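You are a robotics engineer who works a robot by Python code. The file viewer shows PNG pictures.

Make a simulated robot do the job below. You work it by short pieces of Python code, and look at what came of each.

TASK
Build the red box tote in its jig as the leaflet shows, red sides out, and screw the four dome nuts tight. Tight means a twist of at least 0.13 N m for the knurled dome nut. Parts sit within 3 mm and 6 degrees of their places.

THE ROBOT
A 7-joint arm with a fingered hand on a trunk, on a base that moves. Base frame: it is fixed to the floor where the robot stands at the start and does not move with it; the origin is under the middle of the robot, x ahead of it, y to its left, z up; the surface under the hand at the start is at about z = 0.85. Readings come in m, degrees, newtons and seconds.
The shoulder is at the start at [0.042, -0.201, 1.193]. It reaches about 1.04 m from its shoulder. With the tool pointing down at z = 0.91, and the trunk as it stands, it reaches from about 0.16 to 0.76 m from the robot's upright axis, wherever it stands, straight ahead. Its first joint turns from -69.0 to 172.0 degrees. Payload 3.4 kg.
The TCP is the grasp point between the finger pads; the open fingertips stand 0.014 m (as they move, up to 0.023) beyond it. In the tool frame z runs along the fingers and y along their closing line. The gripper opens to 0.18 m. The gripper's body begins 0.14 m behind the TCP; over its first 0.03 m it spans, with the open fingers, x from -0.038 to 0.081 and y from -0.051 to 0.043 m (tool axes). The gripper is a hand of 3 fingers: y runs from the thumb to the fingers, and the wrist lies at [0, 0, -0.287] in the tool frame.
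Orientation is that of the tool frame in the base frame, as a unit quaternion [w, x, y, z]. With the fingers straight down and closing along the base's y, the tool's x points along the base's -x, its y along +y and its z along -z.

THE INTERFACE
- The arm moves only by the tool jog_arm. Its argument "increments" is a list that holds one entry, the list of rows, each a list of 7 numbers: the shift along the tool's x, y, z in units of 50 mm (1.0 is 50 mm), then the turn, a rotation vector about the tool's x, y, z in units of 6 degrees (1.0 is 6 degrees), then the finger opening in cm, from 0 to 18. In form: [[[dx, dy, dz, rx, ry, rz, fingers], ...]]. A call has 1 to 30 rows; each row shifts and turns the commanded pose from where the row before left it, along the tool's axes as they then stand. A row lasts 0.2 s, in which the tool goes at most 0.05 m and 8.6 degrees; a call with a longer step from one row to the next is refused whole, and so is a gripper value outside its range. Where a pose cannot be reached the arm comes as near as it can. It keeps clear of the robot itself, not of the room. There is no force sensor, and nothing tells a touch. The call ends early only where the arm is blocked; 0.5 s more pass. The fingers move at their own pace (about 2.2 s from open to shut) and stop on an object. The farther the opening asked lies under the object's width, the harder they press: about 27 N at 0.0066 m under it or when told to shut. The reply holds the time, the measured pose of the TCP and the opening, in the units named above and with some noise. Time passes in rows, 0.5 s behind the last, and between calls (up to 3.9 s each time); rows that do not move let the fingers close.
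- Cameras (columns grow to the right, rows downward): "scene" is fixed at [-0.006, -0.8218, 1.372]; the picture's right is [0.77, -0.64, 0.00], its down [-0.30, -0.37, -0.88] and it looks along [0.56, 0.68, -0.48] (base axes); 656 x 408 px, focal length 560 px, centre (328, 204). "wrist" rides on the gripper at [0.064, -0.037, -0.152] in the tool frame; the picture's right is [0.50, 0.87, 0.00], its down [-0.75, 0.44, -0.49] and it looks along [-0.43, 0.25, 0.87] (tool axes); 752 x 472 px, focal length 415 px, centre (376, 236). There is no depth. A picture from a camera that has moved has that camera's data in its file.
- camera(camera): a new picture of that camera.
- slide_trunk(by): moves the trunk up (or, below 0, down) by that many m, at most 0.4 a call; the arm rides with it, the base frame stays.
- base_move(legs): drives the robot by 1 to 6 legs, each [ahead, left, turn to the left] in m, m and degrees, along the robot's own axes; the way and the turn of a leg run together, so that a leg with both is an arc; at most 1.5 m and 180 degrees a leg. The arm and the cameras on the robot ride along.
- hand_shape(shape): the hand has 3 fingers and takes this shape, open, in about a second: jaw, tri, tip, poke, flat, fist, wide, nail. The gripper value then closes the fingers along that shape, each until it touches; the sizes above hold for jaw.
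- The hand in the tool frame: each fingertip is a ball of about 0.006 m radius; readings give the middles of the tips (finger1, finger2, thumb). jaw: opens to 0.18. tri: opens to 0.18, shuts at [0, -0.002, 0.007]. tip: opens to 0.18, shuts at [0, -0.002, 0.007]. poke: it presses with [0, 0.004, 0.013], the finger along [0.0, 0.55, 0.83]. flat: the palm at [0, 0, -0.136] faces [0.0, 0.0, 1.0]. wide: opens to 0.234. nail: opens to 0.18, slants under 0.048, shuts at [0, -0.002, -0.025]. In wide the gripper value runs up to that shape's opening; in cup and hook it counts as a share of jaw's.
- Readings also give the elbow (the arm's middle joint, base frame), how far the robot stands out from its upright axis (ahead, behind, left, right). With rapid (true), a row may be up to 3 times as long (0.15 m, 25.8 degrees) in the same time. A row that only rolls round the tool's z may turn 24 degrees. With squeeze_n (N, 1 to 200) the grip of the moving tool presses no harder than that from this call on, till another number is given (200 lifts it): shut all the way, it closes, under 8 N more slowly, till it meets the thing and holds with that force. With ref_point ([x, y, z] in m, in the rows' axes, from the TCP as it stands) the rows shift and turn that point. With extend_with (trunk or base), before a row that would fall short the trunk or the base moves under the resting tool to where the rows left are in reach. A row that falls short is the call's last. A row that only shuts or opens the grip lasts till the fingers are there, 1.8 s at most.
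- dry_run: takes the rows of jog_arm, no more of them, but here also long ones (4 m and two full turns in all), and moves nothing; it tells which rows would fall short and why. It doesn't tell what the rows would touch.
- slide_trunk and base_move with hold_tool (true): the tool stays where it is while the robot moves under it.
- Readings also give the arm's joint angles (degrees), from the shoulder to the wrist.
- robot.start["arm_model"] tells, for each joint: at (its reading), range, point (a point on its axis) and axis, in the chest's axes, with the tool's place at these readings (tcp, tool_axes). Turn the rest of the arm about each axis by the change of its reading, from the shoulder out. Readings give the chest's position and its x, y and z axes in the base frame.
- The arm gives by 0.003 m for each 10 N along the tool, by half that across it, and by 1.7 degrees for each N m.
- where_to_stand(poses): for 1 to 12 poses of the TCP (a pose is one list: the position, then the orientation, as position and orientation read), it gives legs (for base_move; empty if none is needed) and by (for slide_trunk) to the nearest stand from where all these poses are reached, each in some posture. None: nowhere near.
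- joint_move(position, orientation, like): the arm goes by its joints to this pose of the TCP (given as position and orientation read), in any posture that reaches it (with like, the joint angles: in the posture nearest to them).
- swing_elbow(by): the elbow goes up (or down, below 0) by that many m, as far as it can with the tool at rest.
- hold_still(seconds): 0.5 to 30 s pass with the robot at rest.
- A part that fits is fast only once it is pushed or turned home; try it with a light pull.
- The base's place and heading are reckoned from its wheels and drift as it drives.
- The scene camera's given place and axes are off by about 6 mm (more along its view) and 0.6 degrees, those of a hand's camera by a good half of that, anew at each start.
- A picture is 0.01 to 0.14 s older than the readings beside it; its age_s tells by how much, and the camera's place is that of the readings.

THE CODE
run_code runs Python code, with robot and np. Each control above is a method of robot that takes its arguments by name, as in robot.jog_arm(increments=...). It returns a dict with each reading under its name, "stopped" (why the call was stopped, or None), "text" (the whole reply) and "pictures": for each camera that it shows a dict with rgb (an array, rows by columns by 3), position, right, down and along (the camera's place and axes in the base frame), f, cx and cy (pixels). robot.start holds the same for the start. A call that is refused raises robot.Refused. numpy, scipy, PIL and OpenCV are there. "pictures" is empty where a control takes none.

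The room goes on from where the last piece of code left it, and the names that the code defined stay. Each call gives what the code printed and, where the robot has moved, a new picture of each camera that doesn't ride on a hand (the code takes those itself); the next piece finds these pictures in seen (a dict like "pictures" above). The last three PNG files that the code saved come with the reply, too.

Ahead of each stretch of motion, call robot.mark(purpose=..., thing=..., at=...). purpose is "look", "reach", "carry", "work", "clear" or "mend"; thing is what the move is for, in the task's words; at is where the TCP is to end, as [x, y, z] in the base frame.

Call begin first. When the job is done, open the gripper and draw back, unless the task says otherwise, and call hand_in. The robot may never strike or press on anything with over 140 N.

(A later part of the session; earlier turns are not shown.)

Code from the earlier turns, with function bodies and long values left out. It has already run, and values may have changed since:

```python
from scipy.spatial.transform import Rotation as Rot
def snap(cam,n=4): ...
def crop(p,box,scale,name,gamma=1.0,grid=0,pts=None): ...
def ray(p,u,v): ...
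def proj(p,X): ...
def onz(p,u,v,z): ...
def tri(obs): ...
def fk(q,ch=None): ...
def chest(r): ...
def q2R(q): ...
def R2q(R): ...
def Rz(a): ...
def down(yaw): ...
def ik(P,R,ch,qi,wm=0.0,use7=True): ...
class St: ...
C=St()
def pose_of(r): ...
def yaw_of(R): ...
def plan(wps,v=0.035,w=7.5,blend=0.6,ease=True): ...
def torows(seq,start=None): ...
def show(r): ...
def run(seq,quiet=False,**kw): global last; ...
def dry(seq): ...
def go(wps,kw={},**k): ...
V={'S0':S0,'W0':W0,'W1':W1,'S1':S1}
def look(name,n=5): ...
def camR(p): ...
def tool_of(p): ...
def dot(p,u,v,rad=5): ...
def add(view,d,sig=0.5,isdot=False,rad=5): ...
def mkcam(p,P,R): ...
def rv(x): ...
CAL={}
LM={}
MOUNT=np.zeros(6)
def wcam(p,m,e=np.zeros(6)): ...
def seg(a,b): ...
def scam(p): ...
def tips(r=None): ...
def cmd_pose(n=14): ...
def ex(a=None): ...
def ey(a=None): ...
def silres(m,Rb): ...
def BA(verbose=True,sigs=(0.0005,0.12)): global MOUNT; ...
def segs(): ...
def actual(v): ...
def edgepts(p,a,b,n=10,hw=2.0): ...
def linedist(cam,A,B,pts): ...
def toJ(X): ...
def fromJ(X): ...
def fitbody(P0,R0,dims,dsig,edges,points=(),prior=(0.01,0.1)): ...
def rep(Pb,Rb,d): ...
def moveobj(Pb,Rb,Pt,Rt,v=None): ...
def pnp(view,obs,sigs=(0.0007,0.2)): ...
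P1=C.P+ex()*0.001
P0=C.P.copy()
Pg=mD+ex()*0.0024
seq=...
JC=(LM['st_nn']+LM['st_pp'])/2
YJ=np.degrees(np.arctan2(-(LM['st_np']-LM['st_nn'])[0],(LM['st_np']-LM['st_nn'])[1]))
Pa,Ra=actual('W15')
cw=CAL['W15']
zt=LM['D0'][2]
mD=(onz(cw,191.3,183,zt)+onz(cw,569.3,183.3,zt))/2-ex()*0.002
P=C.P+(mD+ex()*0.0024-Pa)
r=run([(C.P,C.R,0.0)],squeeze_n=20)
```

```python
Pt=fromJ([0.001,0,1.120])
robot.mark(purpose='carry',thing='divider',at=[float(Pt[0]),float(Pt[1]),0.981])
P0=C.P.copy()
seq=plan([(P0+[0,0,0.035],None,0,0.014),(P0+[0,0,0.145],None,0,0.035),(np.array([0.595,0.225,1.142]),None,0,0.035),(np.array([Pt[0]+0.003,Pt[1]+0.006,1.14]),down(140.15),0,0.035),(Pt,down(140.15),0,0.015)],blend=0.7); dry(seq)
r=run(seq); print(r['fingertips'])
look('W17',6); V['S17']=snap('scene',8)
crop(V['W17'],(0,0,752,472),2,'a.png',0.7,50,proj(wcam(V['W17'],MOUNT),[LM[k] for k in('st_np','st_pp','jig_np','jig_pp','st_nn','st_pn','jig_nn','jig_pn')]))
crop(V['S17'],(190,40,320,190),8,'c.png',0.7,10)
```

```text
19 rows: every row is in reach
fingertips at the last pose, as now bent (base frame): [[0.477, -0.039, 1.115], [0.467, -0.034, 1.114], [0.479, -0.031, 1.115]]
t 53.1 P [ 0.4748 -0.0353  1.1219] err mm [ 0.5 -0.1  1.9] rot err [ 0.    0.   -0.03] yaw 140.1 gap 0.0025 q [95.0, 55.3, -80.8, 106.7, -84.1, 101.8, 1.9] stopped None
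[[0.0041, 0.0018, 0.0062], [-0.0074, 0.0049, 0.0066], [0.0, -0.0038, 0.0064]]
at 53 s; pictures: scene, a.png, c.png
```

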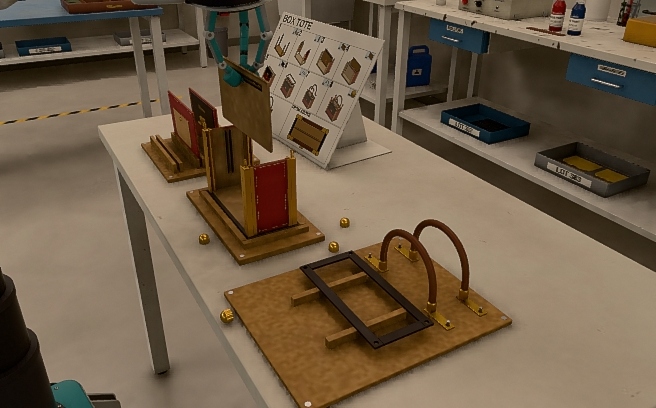

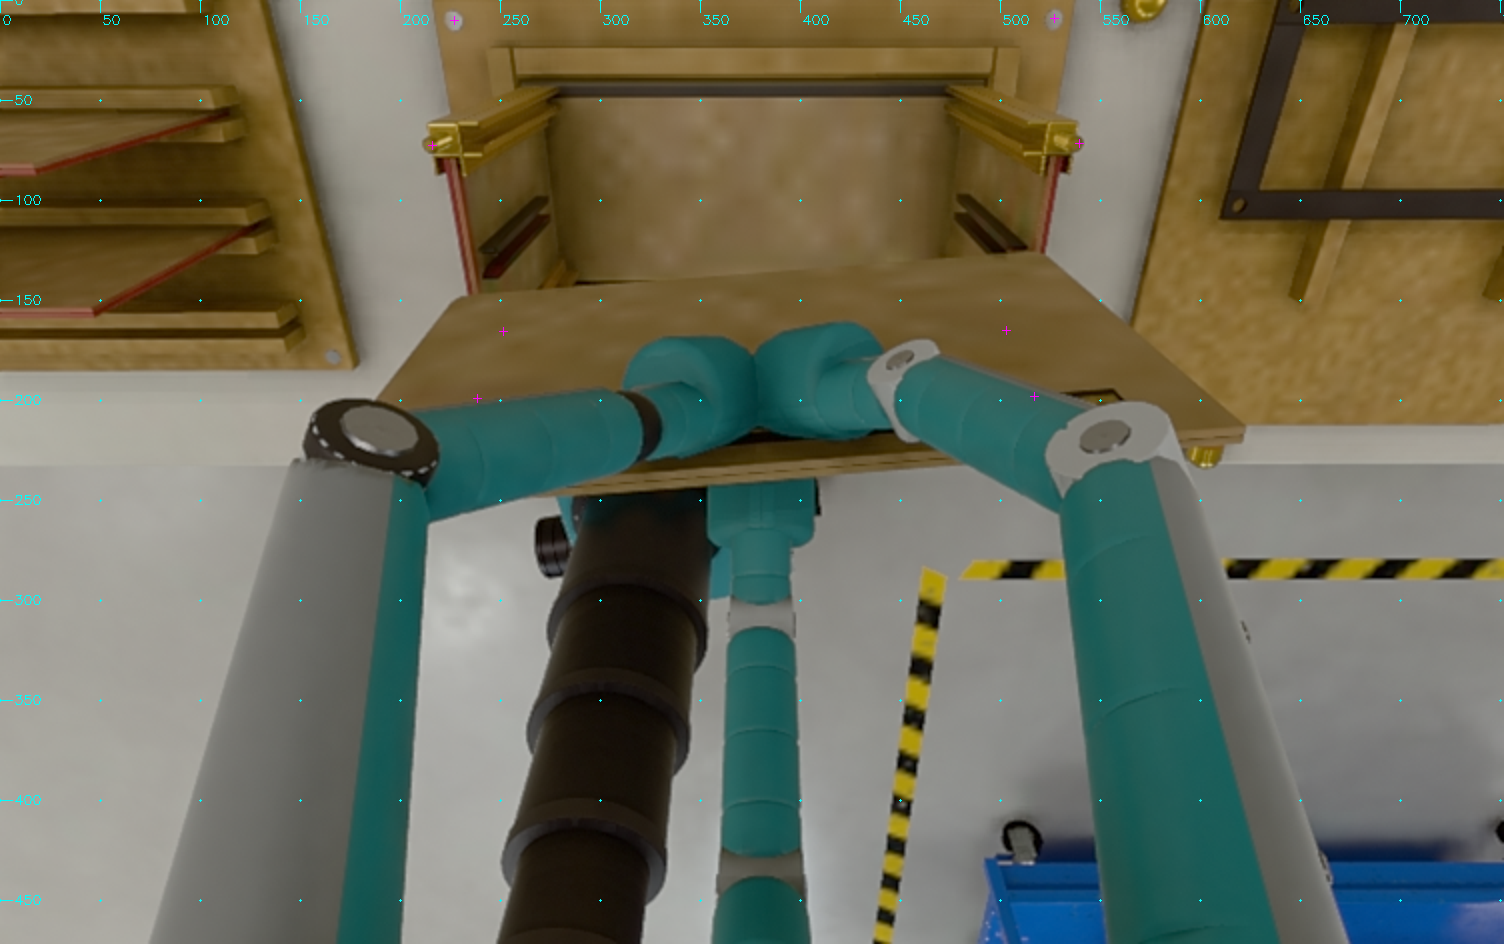

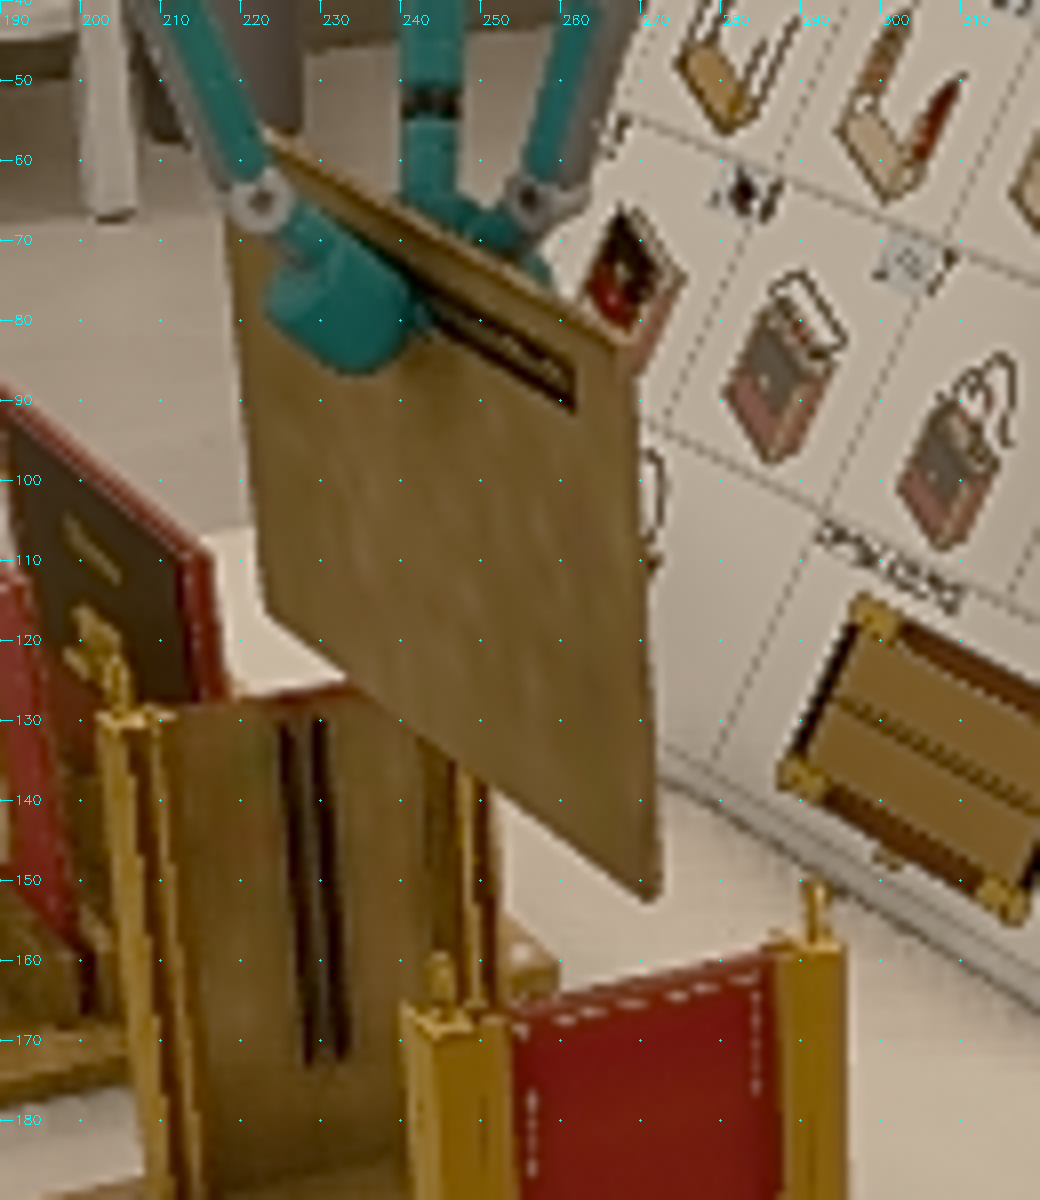

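```python
crop(V['W17'],(205,45,295,165),10,'a.png',0.6,10); crop(V['W17'],(465,45,555,165),10,'b.png',0.6,10)
add('W17',dict(jig_pp=(227,10),jig_pn=(527,9.3),rack_nn=(166.8,178.5)),0.2,True,6)
add('W17',dict(st_pp=(214.8,71.8),st_pn=(537.8,71.8)),0.5)
BA(verbose=False)
def setJ():
    global JC,YJ
    JC=(LM['st_nn']+LM['st_pp'])/2; YJ=np.degrees(np.arctan2(-(LM['st_np']-LM['st_nn'])[0],(LM['st_np']-LM['st_nn'])[1])); print(JC,YJ)
setJ()
cw,cs=CAL['W17'],CAL['S0'];W=V['W17'];S=V['S17']
edges=[(cw,(-1,1,0),(1,1,0),edgepts(W,(330,140.3),(460,129.9)),.3),
(cw,(-1,1,0),(-1,1,1),edgepts(W,(222,154),(193,194),6),.3),
(cw,(1,1,0),(1,1,1),edgepts(W,(530,132.5),(616,207.5),8),.3),
(cw,(-1,-1,1),(1,-1,1),edgepts(W,(410,238.5),(470,233),6),.3),
(cs,(-1,-1,0),(1,-1,0),edgepts(S,(253,140),(267,150.8),5),.3),
(cs,(-1,-1,0),(1,-1,0),edgepts(S,(225,118.3),(231,123),3),.3),
(cs,(-1,-1,0),(-1,-1,1),edgepts(S,(218.5,72),(222.4,112)),.3),
(cs,(1,1,0),(1,1,1),edgepts(S,(271.3,116),(272.6,146)),.3),
(cs,(-1,1,1),(1,1,1),edgepts(S,(228,58.7),(238,64.7),4),.4)]
pts=[(cw,(1,-1,1),(622,220.7),.6),(cw,(1,1,1),(622.5,212.8),.6)]
Pb,Rb,dm=fitbody(fromJ([0,0,1.01]),Rz(YJ-90+4),(0.092,0.002,0.117),(.004,.0003,.003),edges,pts)
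def rep(Pb,Rb,dm,R0): print('bottom',toJ(Pb)*1000,'top',toJ(Pb+Rb[:,2]*dm[2])*1000,'rot in J',np.degrees(Rot.from_matrix(Rb@R0.T).as_rotvec())@Rz(YJ),'corners',[np.round(toJ(Pb+s*Rb[:,0]*dm[0])*1000,1) for s in(-1,1)])
rep(Pb,Rb,dm,Rz(YJ-90))
Pa,Ra=actual('W17');print('tcp',toJ(Pa)*1000,(Pa-C.P)*1000,np.degrees(Rot.from_matrix(Ra@C.R.T).as_rotvec()))
```

```text
cost 68.4 mount mm [ 1.7001 -1.1262 -0.2198] deg [ 0.0416 -0.1252  0.0705] sd [0.3535 0.2706 0.8403] [0.0594 0.065  0.0826] Rb 0.006401807217858226 [-0.4  1.1 -0.2 -0.2 -0.1  0.6 -0.2 -0.9  1.4 -0.3  0.2 -0.1]
[ 0.4734 -0.0348  1.0099] -9.853737551693364
res [0.02, 0.03, 0.04, 0.12, -0.08, 0.09, 0.27, 0.26, 0.39] [[-1.3, 0.5], [0.5, 0.2]]
sd [0.1564 0.3241 0.379 ] [0.1932 0.1741 0.1405] dims [ 92.5023   1.8299 116.349 ]
bottom [   1.523     1.32   1014.4321] top [  -2.6236   -3.7041 1130.5987] rot in J [ 2.4072 -2.1239  3.7748] corners [array([  -4.6,   93.5, 1018.2]), array([   7.7,  -90.9, 1010.7])]
tcp [   1.2731   -0.2027 1119.6273] [ 0.3272 -0.035  -0.3727] [-0.0133 -0.0831  0.0145]
at 53 s; pictures: a.png, b.png
```

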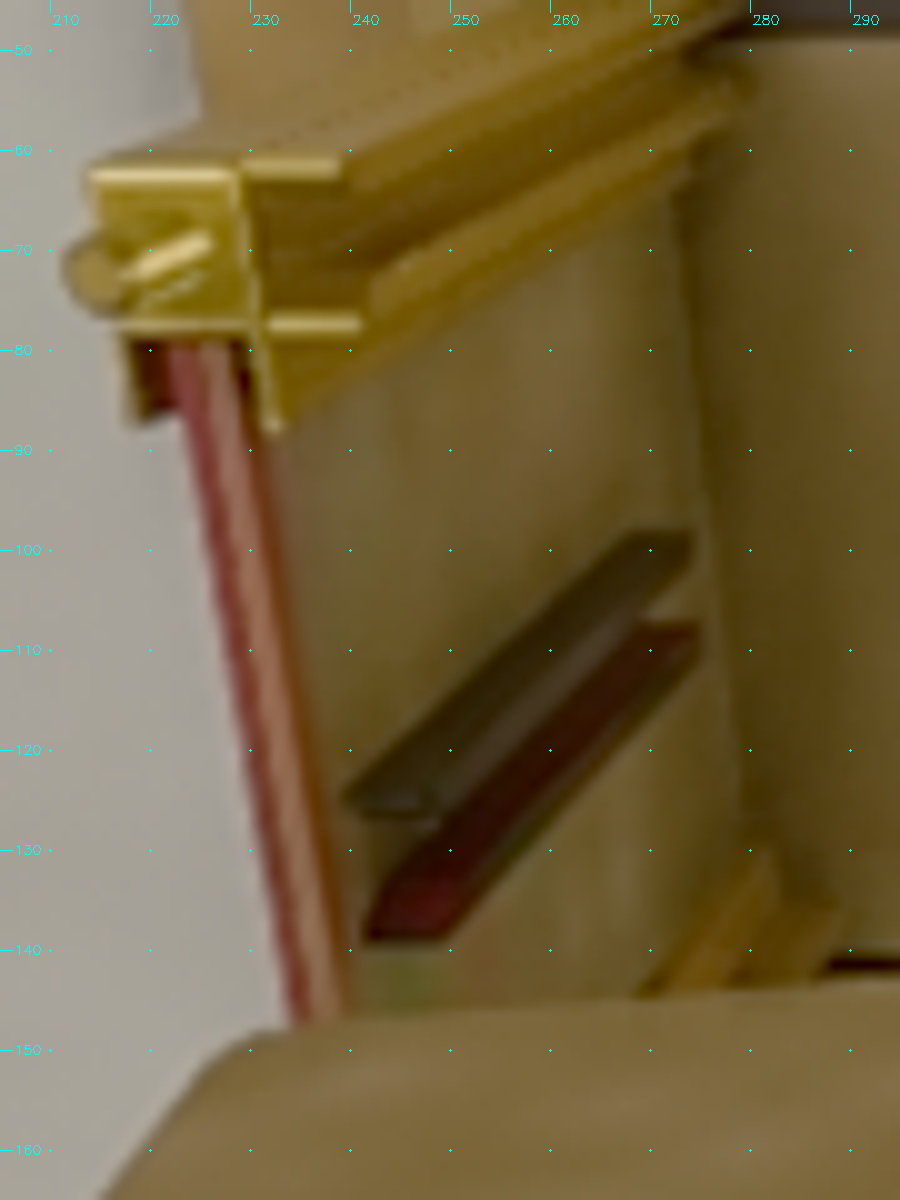

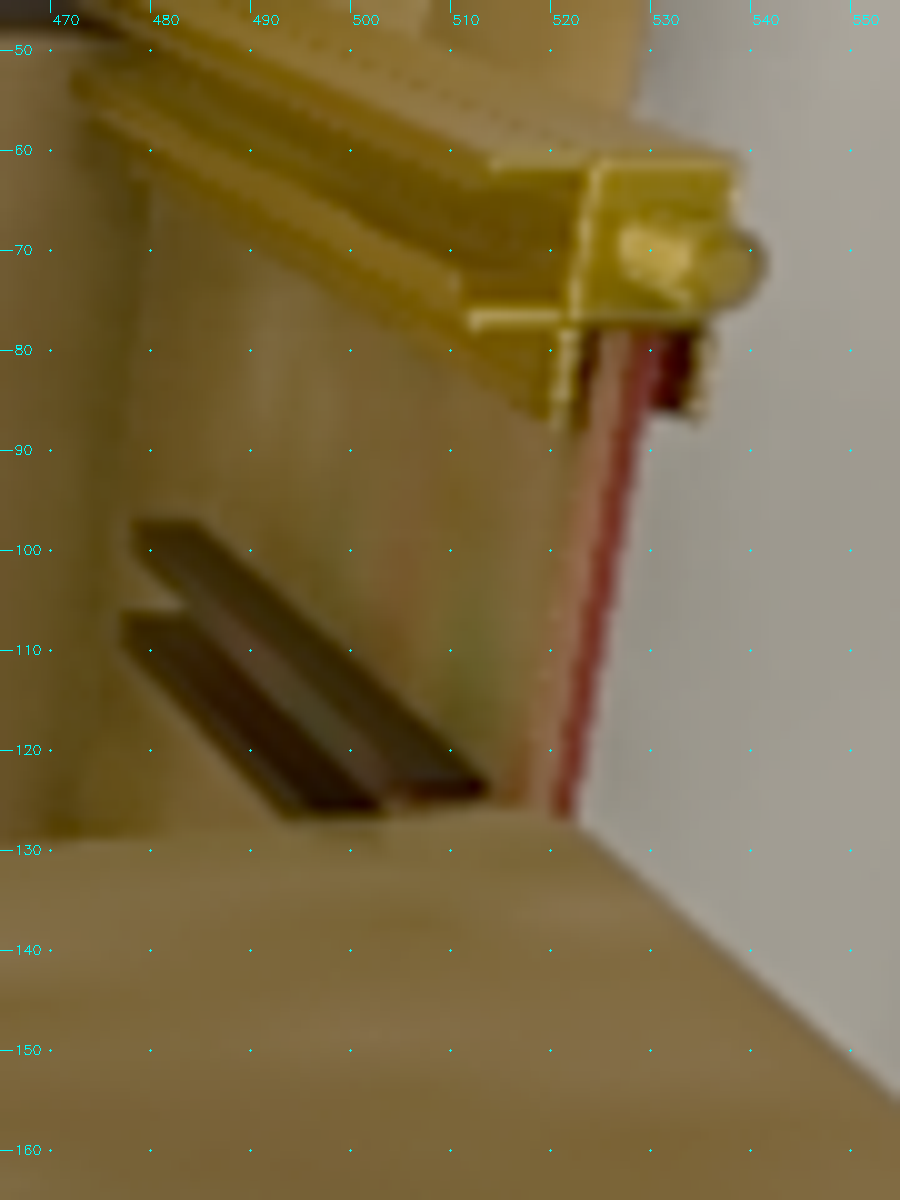

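```python
zp=toJ(tri([(cw,(221.5,70)),(cs,(246.5,123))])[0])[2]; print('post top',zp, toJ(tri([(CAL['W5'],(431.9,130.5)),(cs,(292.6,158.3))])[0]))
f=lambda u,v,z:np.round(toJ(onz(cw,u,v,z))*1000,1)
for z in(0.9955,):
    print('B top outer/inner',f(230,130,z),f(236.3,130,z),f(222,80,z),f(228.5,80,z))
    print('A top inner/outer',f(517.5,122,z),f(523.7,122,z),f(524,80,z),f(530.5,80,z))
    print('posts',f(229,62,z),f(231,78,z),f(524.5,61.5,z),f(522.3,77,z))
for z in(0.9895,):
    print('B rails',f(240,125.3,z),f(248.5,125.3,z),f(241.8,138,z),f(250,138,z))
    print('A rails',f(513,123.7,z),f(504,124,z))
for z in(0.9,0.905):
    print('low ends',f(268,98.3,z),f(274,98.3,z),f(275,110,z),f(484,97.2,z),f(478.3,97.2,z),f(477,109,z))
```

```text
post top 0.9955434440934116 [ 0.0416 -0.0963  0.9959]
B top outer/inner [  2.6  98.2 995.5] [  2.6  94.  995.5] [ 34.3  97.7 995.5] [ 34.3  93.6 995.5]
A top inner/outer [  7.7 -93.3 995.5] [  7.7 -97.4 995.5] [ 34.  -93.  995.5] [ 34.  -97.1 995.5]
posts [ 44.9  91.4 995.5] [ 35.5  91.8 995.5] [ 44.9 -91.4 995.5] [ 35.8 -91.6 995.5]
B rails [  4.2  93.  989.5] [  4.2  87.2 989.5] [ -4.5  93.2 989.5] [ -4.5  87.5 989.5]
A rails [  5.  -92.4 989.5] [  4.8 -86.4 989.5]
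low ends [  4.5  94.3 900. ] [  4.5  89.1 900. ] [ -5.4  89.5 900. ] [  5.1 -92.9 900. ] [  5.1 -88.  900. ] [ -4.9 -88.1 900. ]
low ends [  5.5  93.1 905. ] [  5.5  87.9 905. ] [ -4.3  88.3 905. ] [  6.1 -91.7 905. ] [  6.1 -86.8 905. ] [ -3.8 -86.9 905. ]
at 53 s; pictures: none, as the robot has not moved
```

```python
P1,R1=moveobj(Pb,Rb,fromJ([0.00015,0.00035,1.0005]),Rz(YJ-90+0.2),'W17')
r=go([(P1+[0,0,0.006],R1,0,0.005),(P1,R1,0,0.006)],blend=0.5,w=2.0)
look('W18',6); V['S18']=snap('scene',8)
crop(V['W18'],(180,0,640,260),3.3,'a.png',0.6,20); crop(V['S18'],(190,40,320,190),8,'c.png',0.7,10)
```

```text
t 54.4 P [ 0.4793 -0.0326  1.1065] err mm [ 1.9 -0.3  0.5] rot err [-0.03 -0.05 -0.01] yaw 136.6 gap 0.0025 q [94.2, 52.6, -82.2, 104.0, -84.7, 103.0, 5.2] stopped None
at 54 s; pictures: scene, a.png, c.png
```

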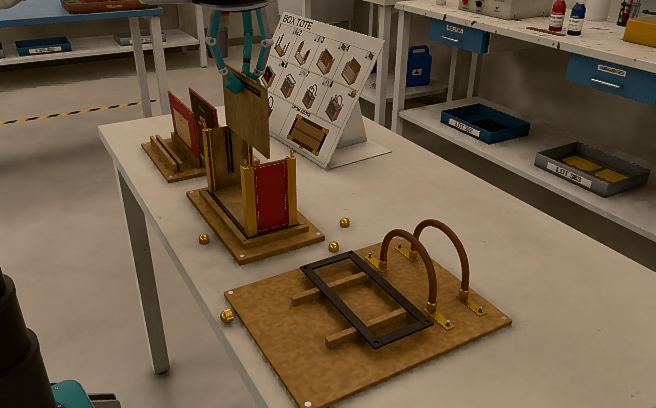

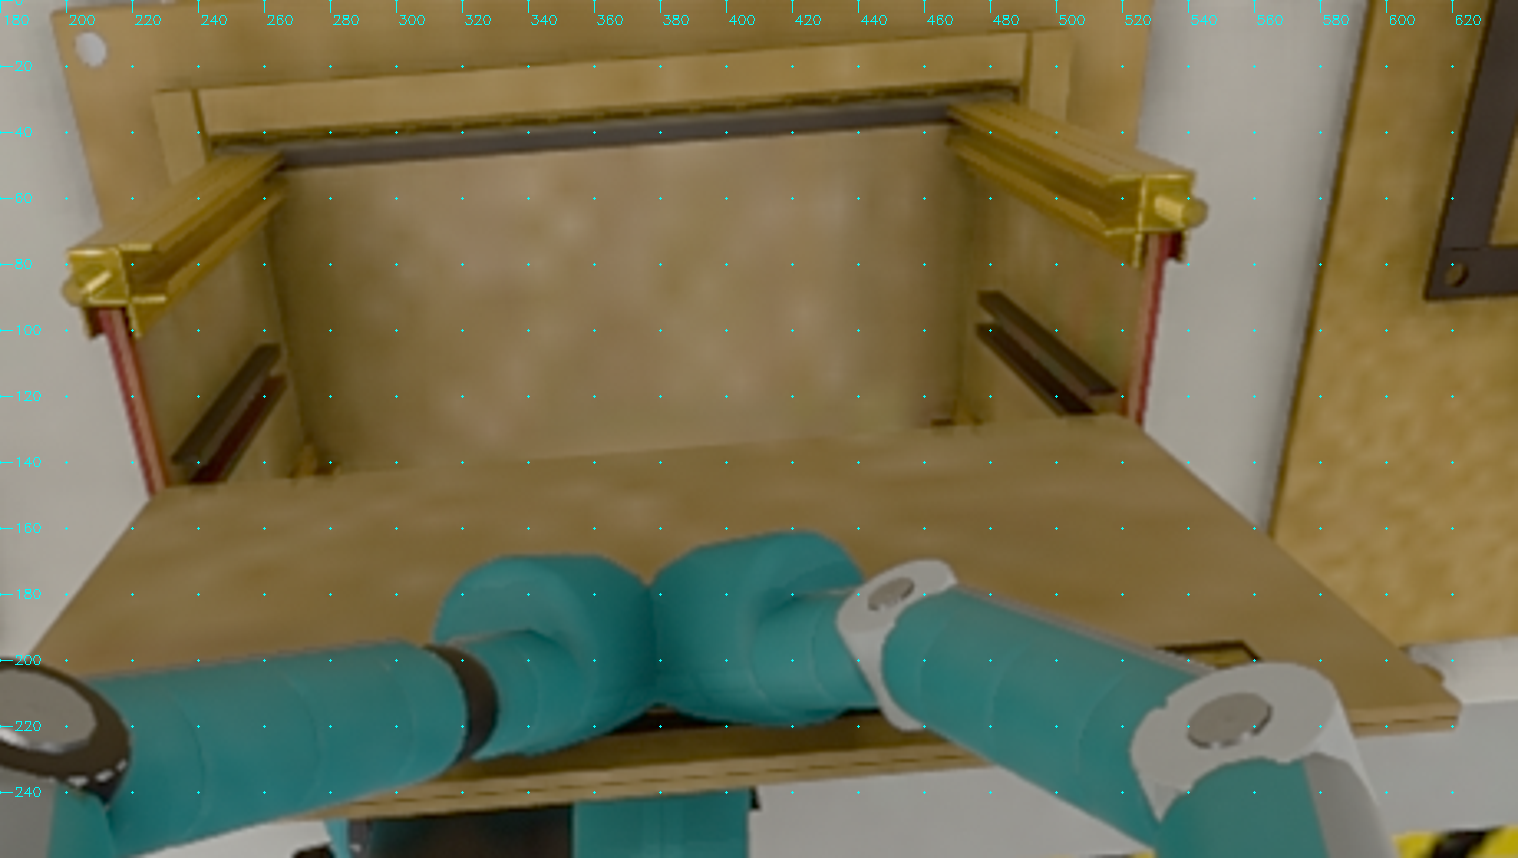

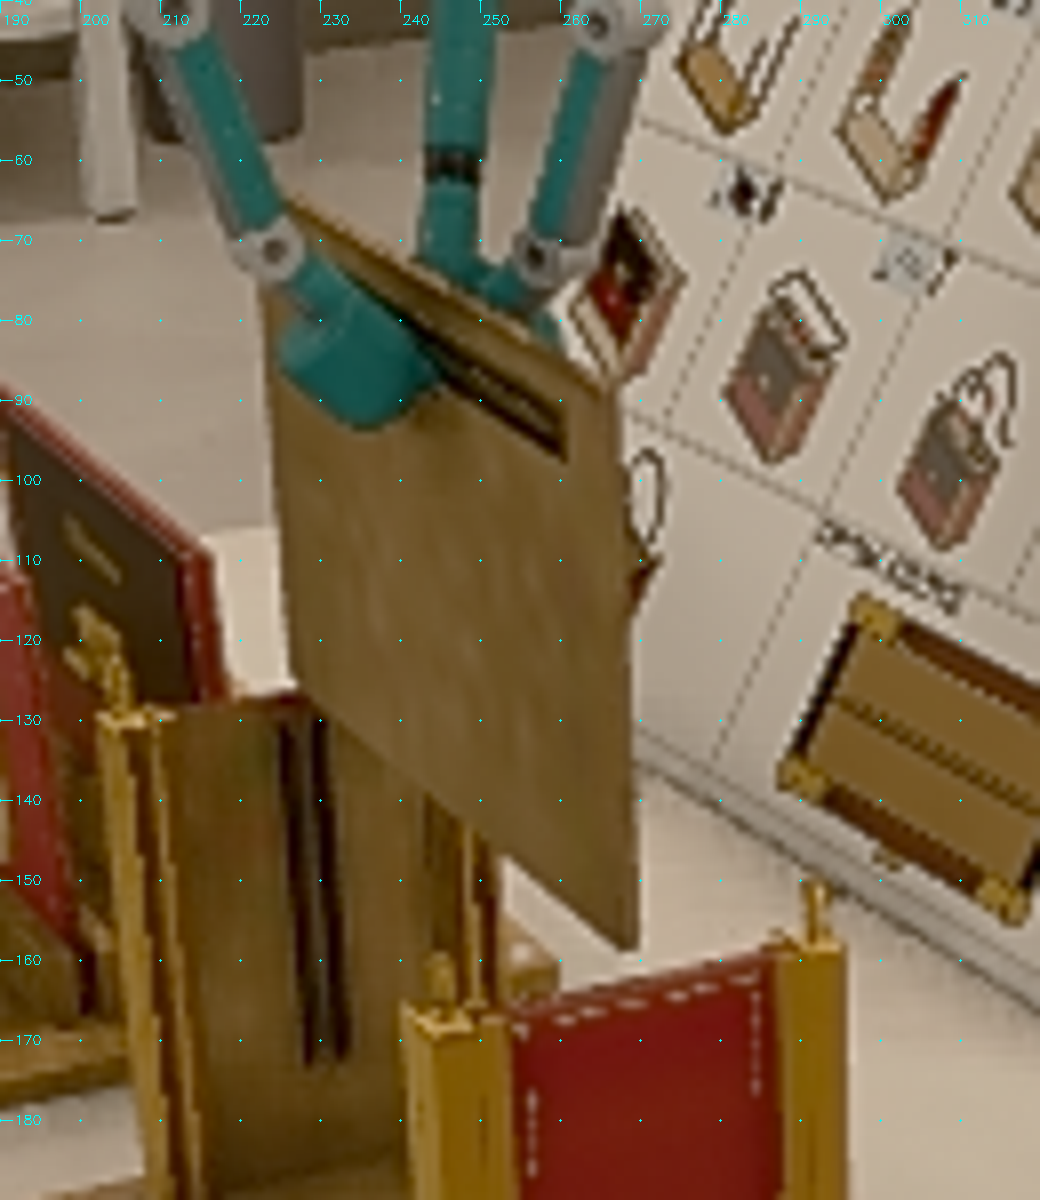

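```python
def landmarks(view,keys,rad=6):
    c=wcam(V[view],MOUNT);return [(k,dot(V[view],*proj(c,LM[k]),rad=rad),0.25) for k in keys]
crop(V['W18'],(195,60,255,170),12,'a.png',0.6,10); crop(V['W18'],(490,45,550,155),12,'b.png',0.6,10)
cw=pnp('W18',[('jig_pp',dot(V['W18'],207.3,14.8,6),.25),('st_pp',(202.6,88),.5),('st_pn',(541.8,64),.5)]+landmarks('W18',['rack_nn']))
W=V['W18'];S=V['S18']
edges=[(cw,(-1,1,0),(1,1,0),edgepts(W,(300,142.5),(440,131.6)),.3),
(cw,(-1,1,0),(-1,1,1),edgepts(W,(222,154),(193,194),6),.3),
(cw,(1,1,0),(1,1,1),edgepts(W,(530,132.5),(600,193.7),8),.3),
(cw,(-1,-1,1),(1,-1,1),edgepts(W,(410,238.5),(470,233),6),.3),
(cs,(-1,-1,0),(1,-1,0),edgepts(S,(255,148.7),(265,157),5),.3),
(cs,(-1,-1,0),(-1,-1,1),edgepts(S,(222.8,80),(226,120)),.3),
(cs,(1,1,0),(1,1,1),edgepts(S,(268.8,120),(270,155)),.3),
(cs,(-1,1,1),(1,1,1),edgepts(S,(230,67),(240,73),4),.4)]
pts=[(cw,(1,-1,1),(621.5,220.7),.8),(cw,(1,1,1),(622,212.8),.8)]
Pb,Rb,dm=fitbody(fromJ([0,0,1.0]),Rz(YJ-90),(0.0925,0.0019,0.1165),(.002,.0002,.002),edges,pts); rep(Pb,Rb,dm,Rz(YJ-90))
Pa,Ra=actual('W18');print('tcp',toJ(Pa)*1000,(Pa-C.P)*1000)
f=lambda u,v,z:np.round(toJ(onz(cw,u,v,z))*1000,1)
print(f(232.5,139.5,.9895),f(517,118.7,.9895),f(229,143,.9955),f(520.5,118,.9955))
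```

```text
W18 e [ 0.5207 -0.0913  1.0373] [ 0.0211 -0.1885  0.0493] res [-0.3 -0.3 -0.6 -0.   0.7  0.2  0.2  0.3]
res [-0.02, 0.01, 0.12, 0.22, -0.02, 0.15, 0.37, 0.41] [[-1.2, 0.4], [0.6, -0.0]]
sd [0.1937 0.3028 0.5176] [0.2481 0.2214 0.1524] dims [ 92.5365   1.8816 116.0405]
bottom [   1.3635    0.9684 1001.3663] top [   0.8103    0.5339 1117.4046] rot in J [ 0.2138 -0.2738  0.3465] corners [array([   0.8,   93.5, 1001.7]), array([   1.9,  -91.6, 1001. ])]
tcp [   4.7157    3.684  1106.6171] [1.2896 0.3427 0.6396]
[  4.2  93.  989.5] [  4.6 -92.8 989.5] [  3.9  93.8 995.5] [  6.7 -92.8 995.5]
at 54 s; pictures: a.png, b.png
```

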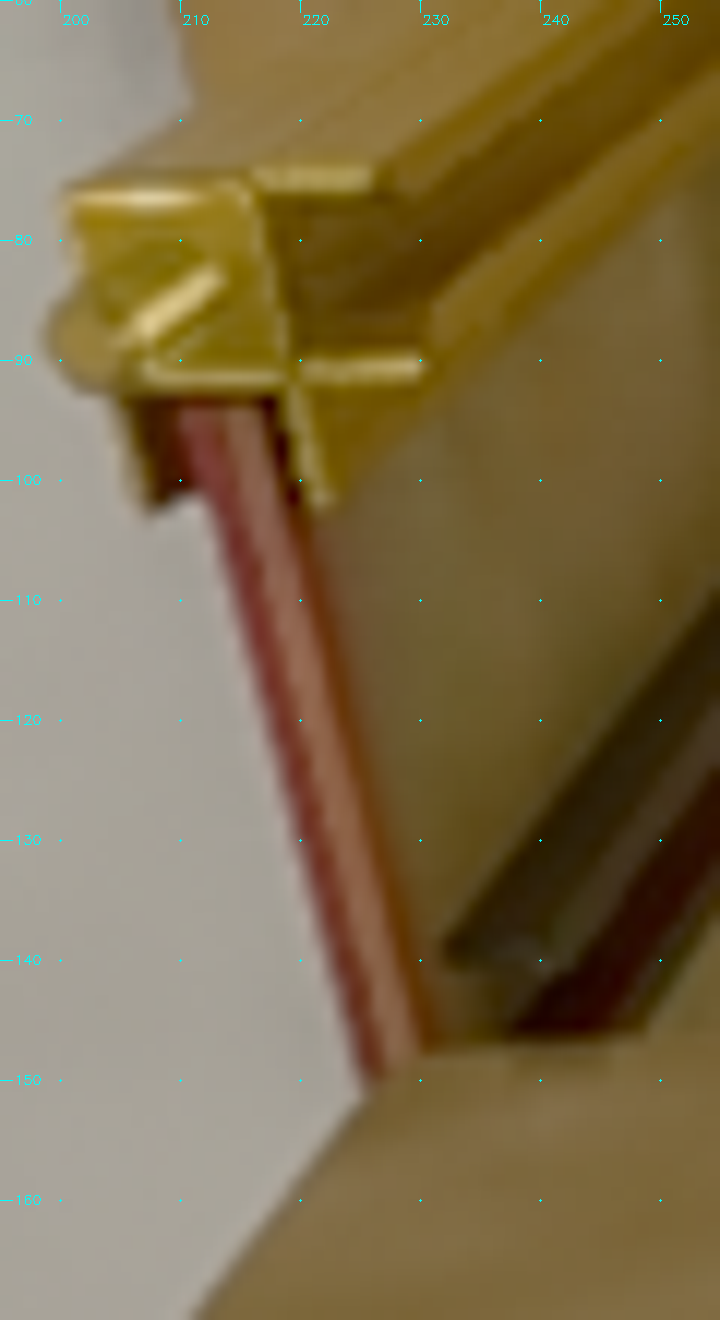

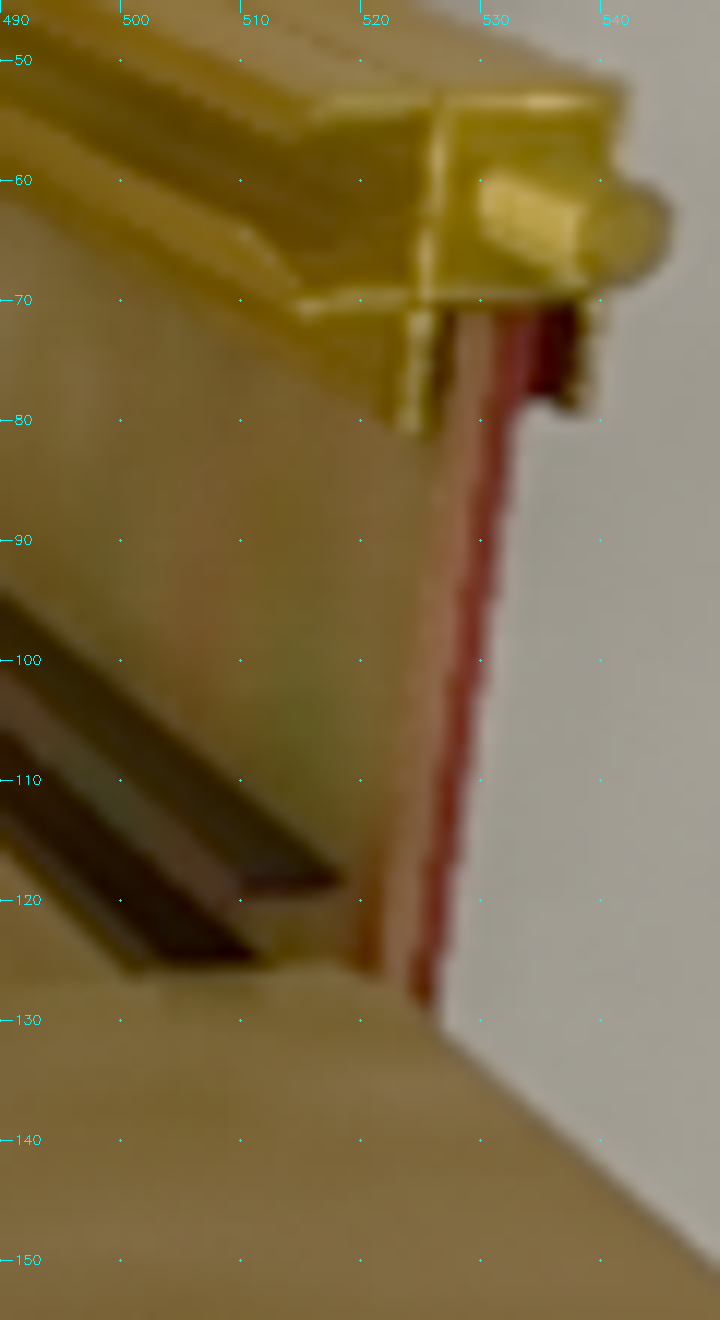

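```python
P0=C.P-ex()*0.0012-ey()*0.0005
r=go([(P0+[0,0,-0.001],None,0,0.004),(P0+[0,0,-0.026],None,0,0.005)],blend=0.4); print(r['fingertips'])
look('W19',3); crop(V['W19'],(180,40,640,260),3.3,'a.png',0.6,20)
```

```text
t 56.2 P [ 0.4763 -0.033   1.0811] err mm [ 0.2 -0.4  1.1] rot err [-0.03 -0.05 -0.01] yaw 136.6 gap 0.0024 q [92.6, 53.5, -84.3, 105.3, -86.3, 100.0, 5.2] stopped None
[[0.0041, 0.0018, 0.0062], [-0.0074, 0.0049, 0.0066], [0.0, -0.0038, 0.0064]]
at 56 s; pictures: scene, a.png
```

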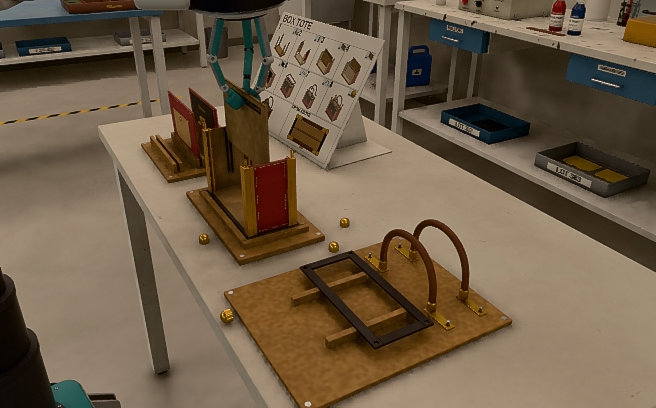

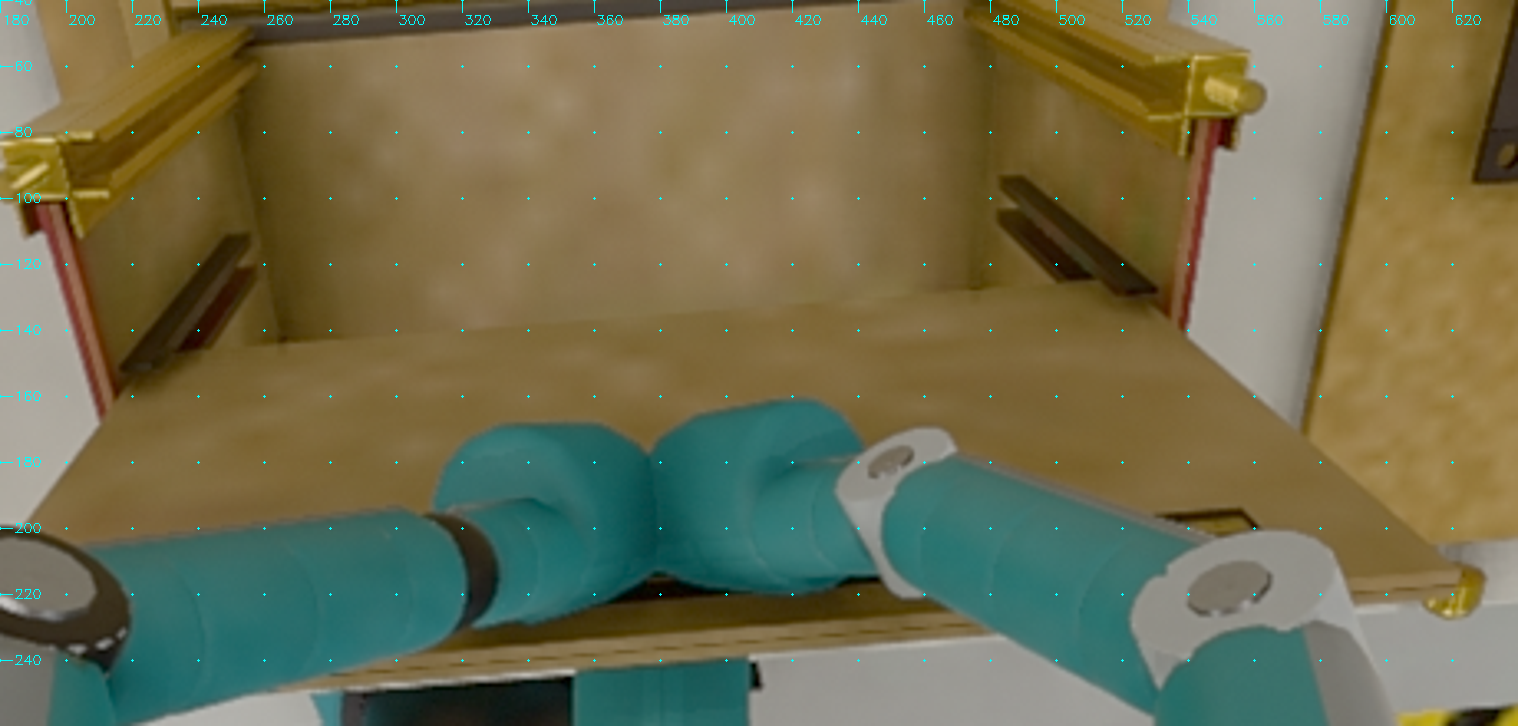

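```python
P1=C.P.copy();P1[2]=0.9742
r=go([(P1+[0,0,0.015],None,0,0.02),(P1,None,0,0.006)],blend=0.5); print(r['fingertips'])
look('W20',3); crop(V['W20'],(60,40,700,280),2.4,'a.png',0.6,20); V['S20']=snap('scene',6); crop(V['S20'],(180,100,320,250),8,'c.png',0.7,10)
```

```text
t 58.1 P [ 0.4771 -0.0325  0.9788] err mm [1.  0.1 4.6] rot err [-0.03 -0.05 -0.01] yaw 136.6 gap 0.0029 q [83.5, 53.7, -87.6, 105.2, -94.4, 91.1, 4.7] stopped None
[[0.0041, 0.0018, 0.0062], [-0.0073, 0.0061, 0.0074], [0.0, -0.0038, 0.0064]]
at 58 s; pictures: scene, a.png, c.png
```

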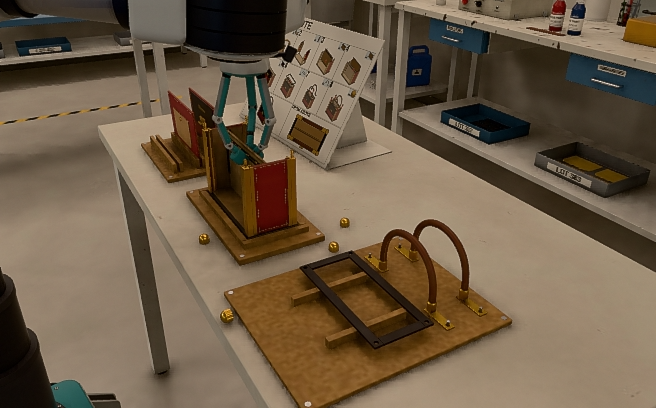

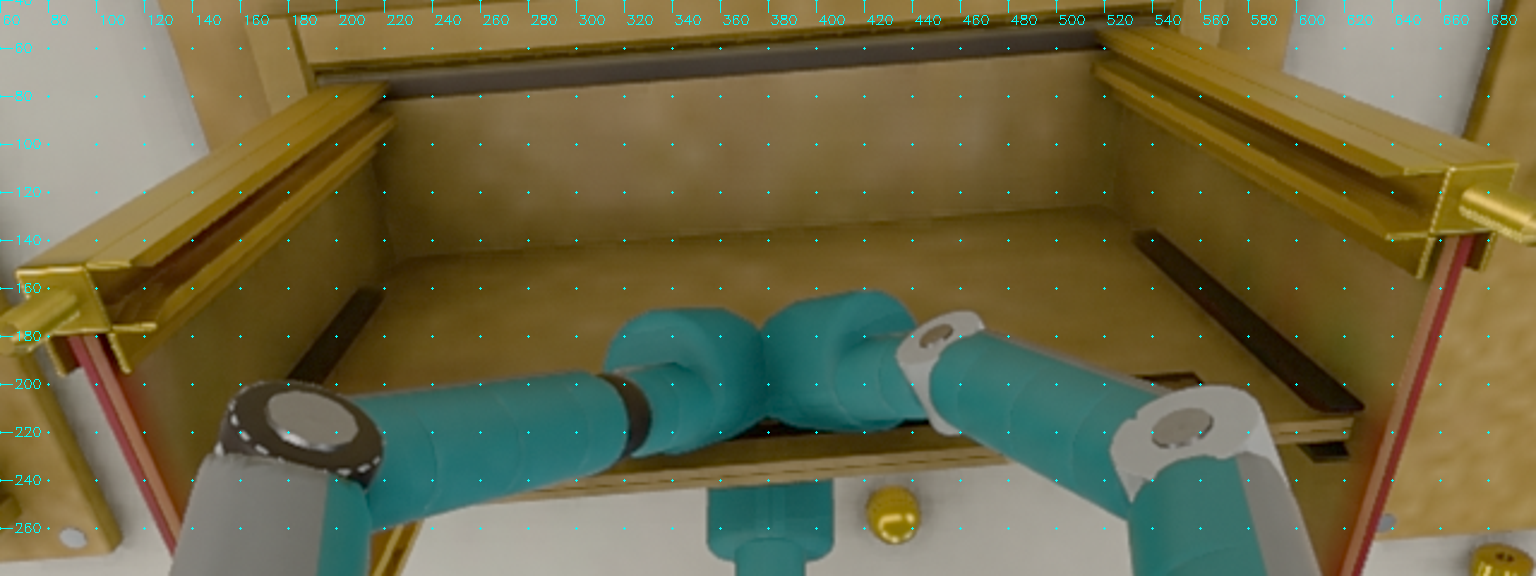

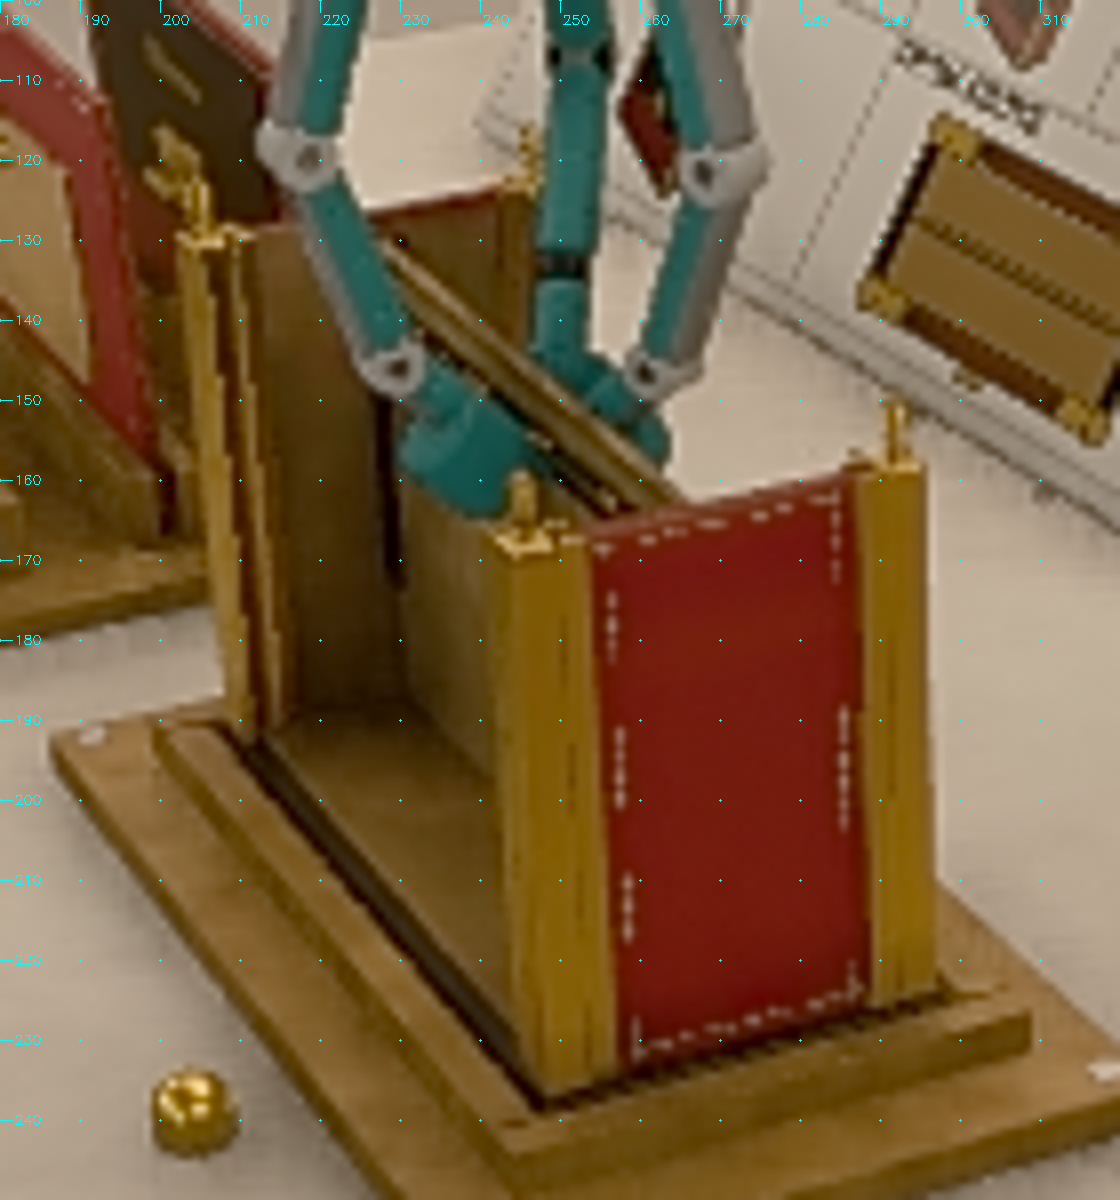

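```python
P0=C.P.copy()
robot.mark(purpose='clear',thing='divider',at=[float(P0[0]),float(P0[1]),1.04])
r=run([(P0+[0,0,0.003],C.R,0.0),(P0+[0,0,0.003],C.R,1.6)]); print(r['fingertips'])
mK=(LM['K0']+LM['K1'])/2
Pg=mK-ex()*0.0015; Pg[2]=1.018
robot.mark(purpose='reach',thing='back panel',at=[float(Pg[0]),float(Pg[1]),0.974])
seq=plan([(P0+[0,0,0.04],None,1.6,0.016),(P0+[0.0,0.02,0.075],down(150),2.2,0.03),(np.array([0.495,0.15,1.06]),down(235),2.2,0.04),(Pg+[0,-0.005,0.025],down(315),2.2,0.04),(Pg,down(320.1),2.2,0.02)],blend=0.6,w=8.3); dry(seq)
r=run(seq)
look('W21',5); crop(V['W21'],(0,0,752,472),2,'a.png',0.7,50,proj(wcam(V['W21'],MOUNT),[LM[k] for k in('F0','F1','K0','K1','rack_pn','rack_pp','rack_nn','rack_np')]))
```

```text
t 59.4 P [ 0.4769 -0.032   0.9779] err mm [0.8 0.6 0.7] rot err [ 0.01  0.05 -0.01] yaw 136.6 gap 0.0153 q [83.3, 53.7, -87.7, 105.2, -94.5, 91.0, 4.6] stopped None
[[0.0116, 0.0064, 0.0079], [-0.0129, 0.0083, 0.0078], [-0.0002, -0.013, 0.007]]
27 rows: every row is in reach
fingertips at the last pose, as now bent (base frame): [[0.504, 0.306, 1.011], [0.524, 0.292, 1.01], [0.501, 0.284, 1.011]]
t 65.2 P [0.5095 0.2938 1.0188] err mm [ 0.5 -0.1  0.8] rot err [-0.15 -0.07  0.13] yaw -39.8 gap 0.021 q [87.5, 8.6, -87.3, 80.6, -93.5, 91.9, -158.6] stopped None
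at 65 s; pictures: scene, a.png
```

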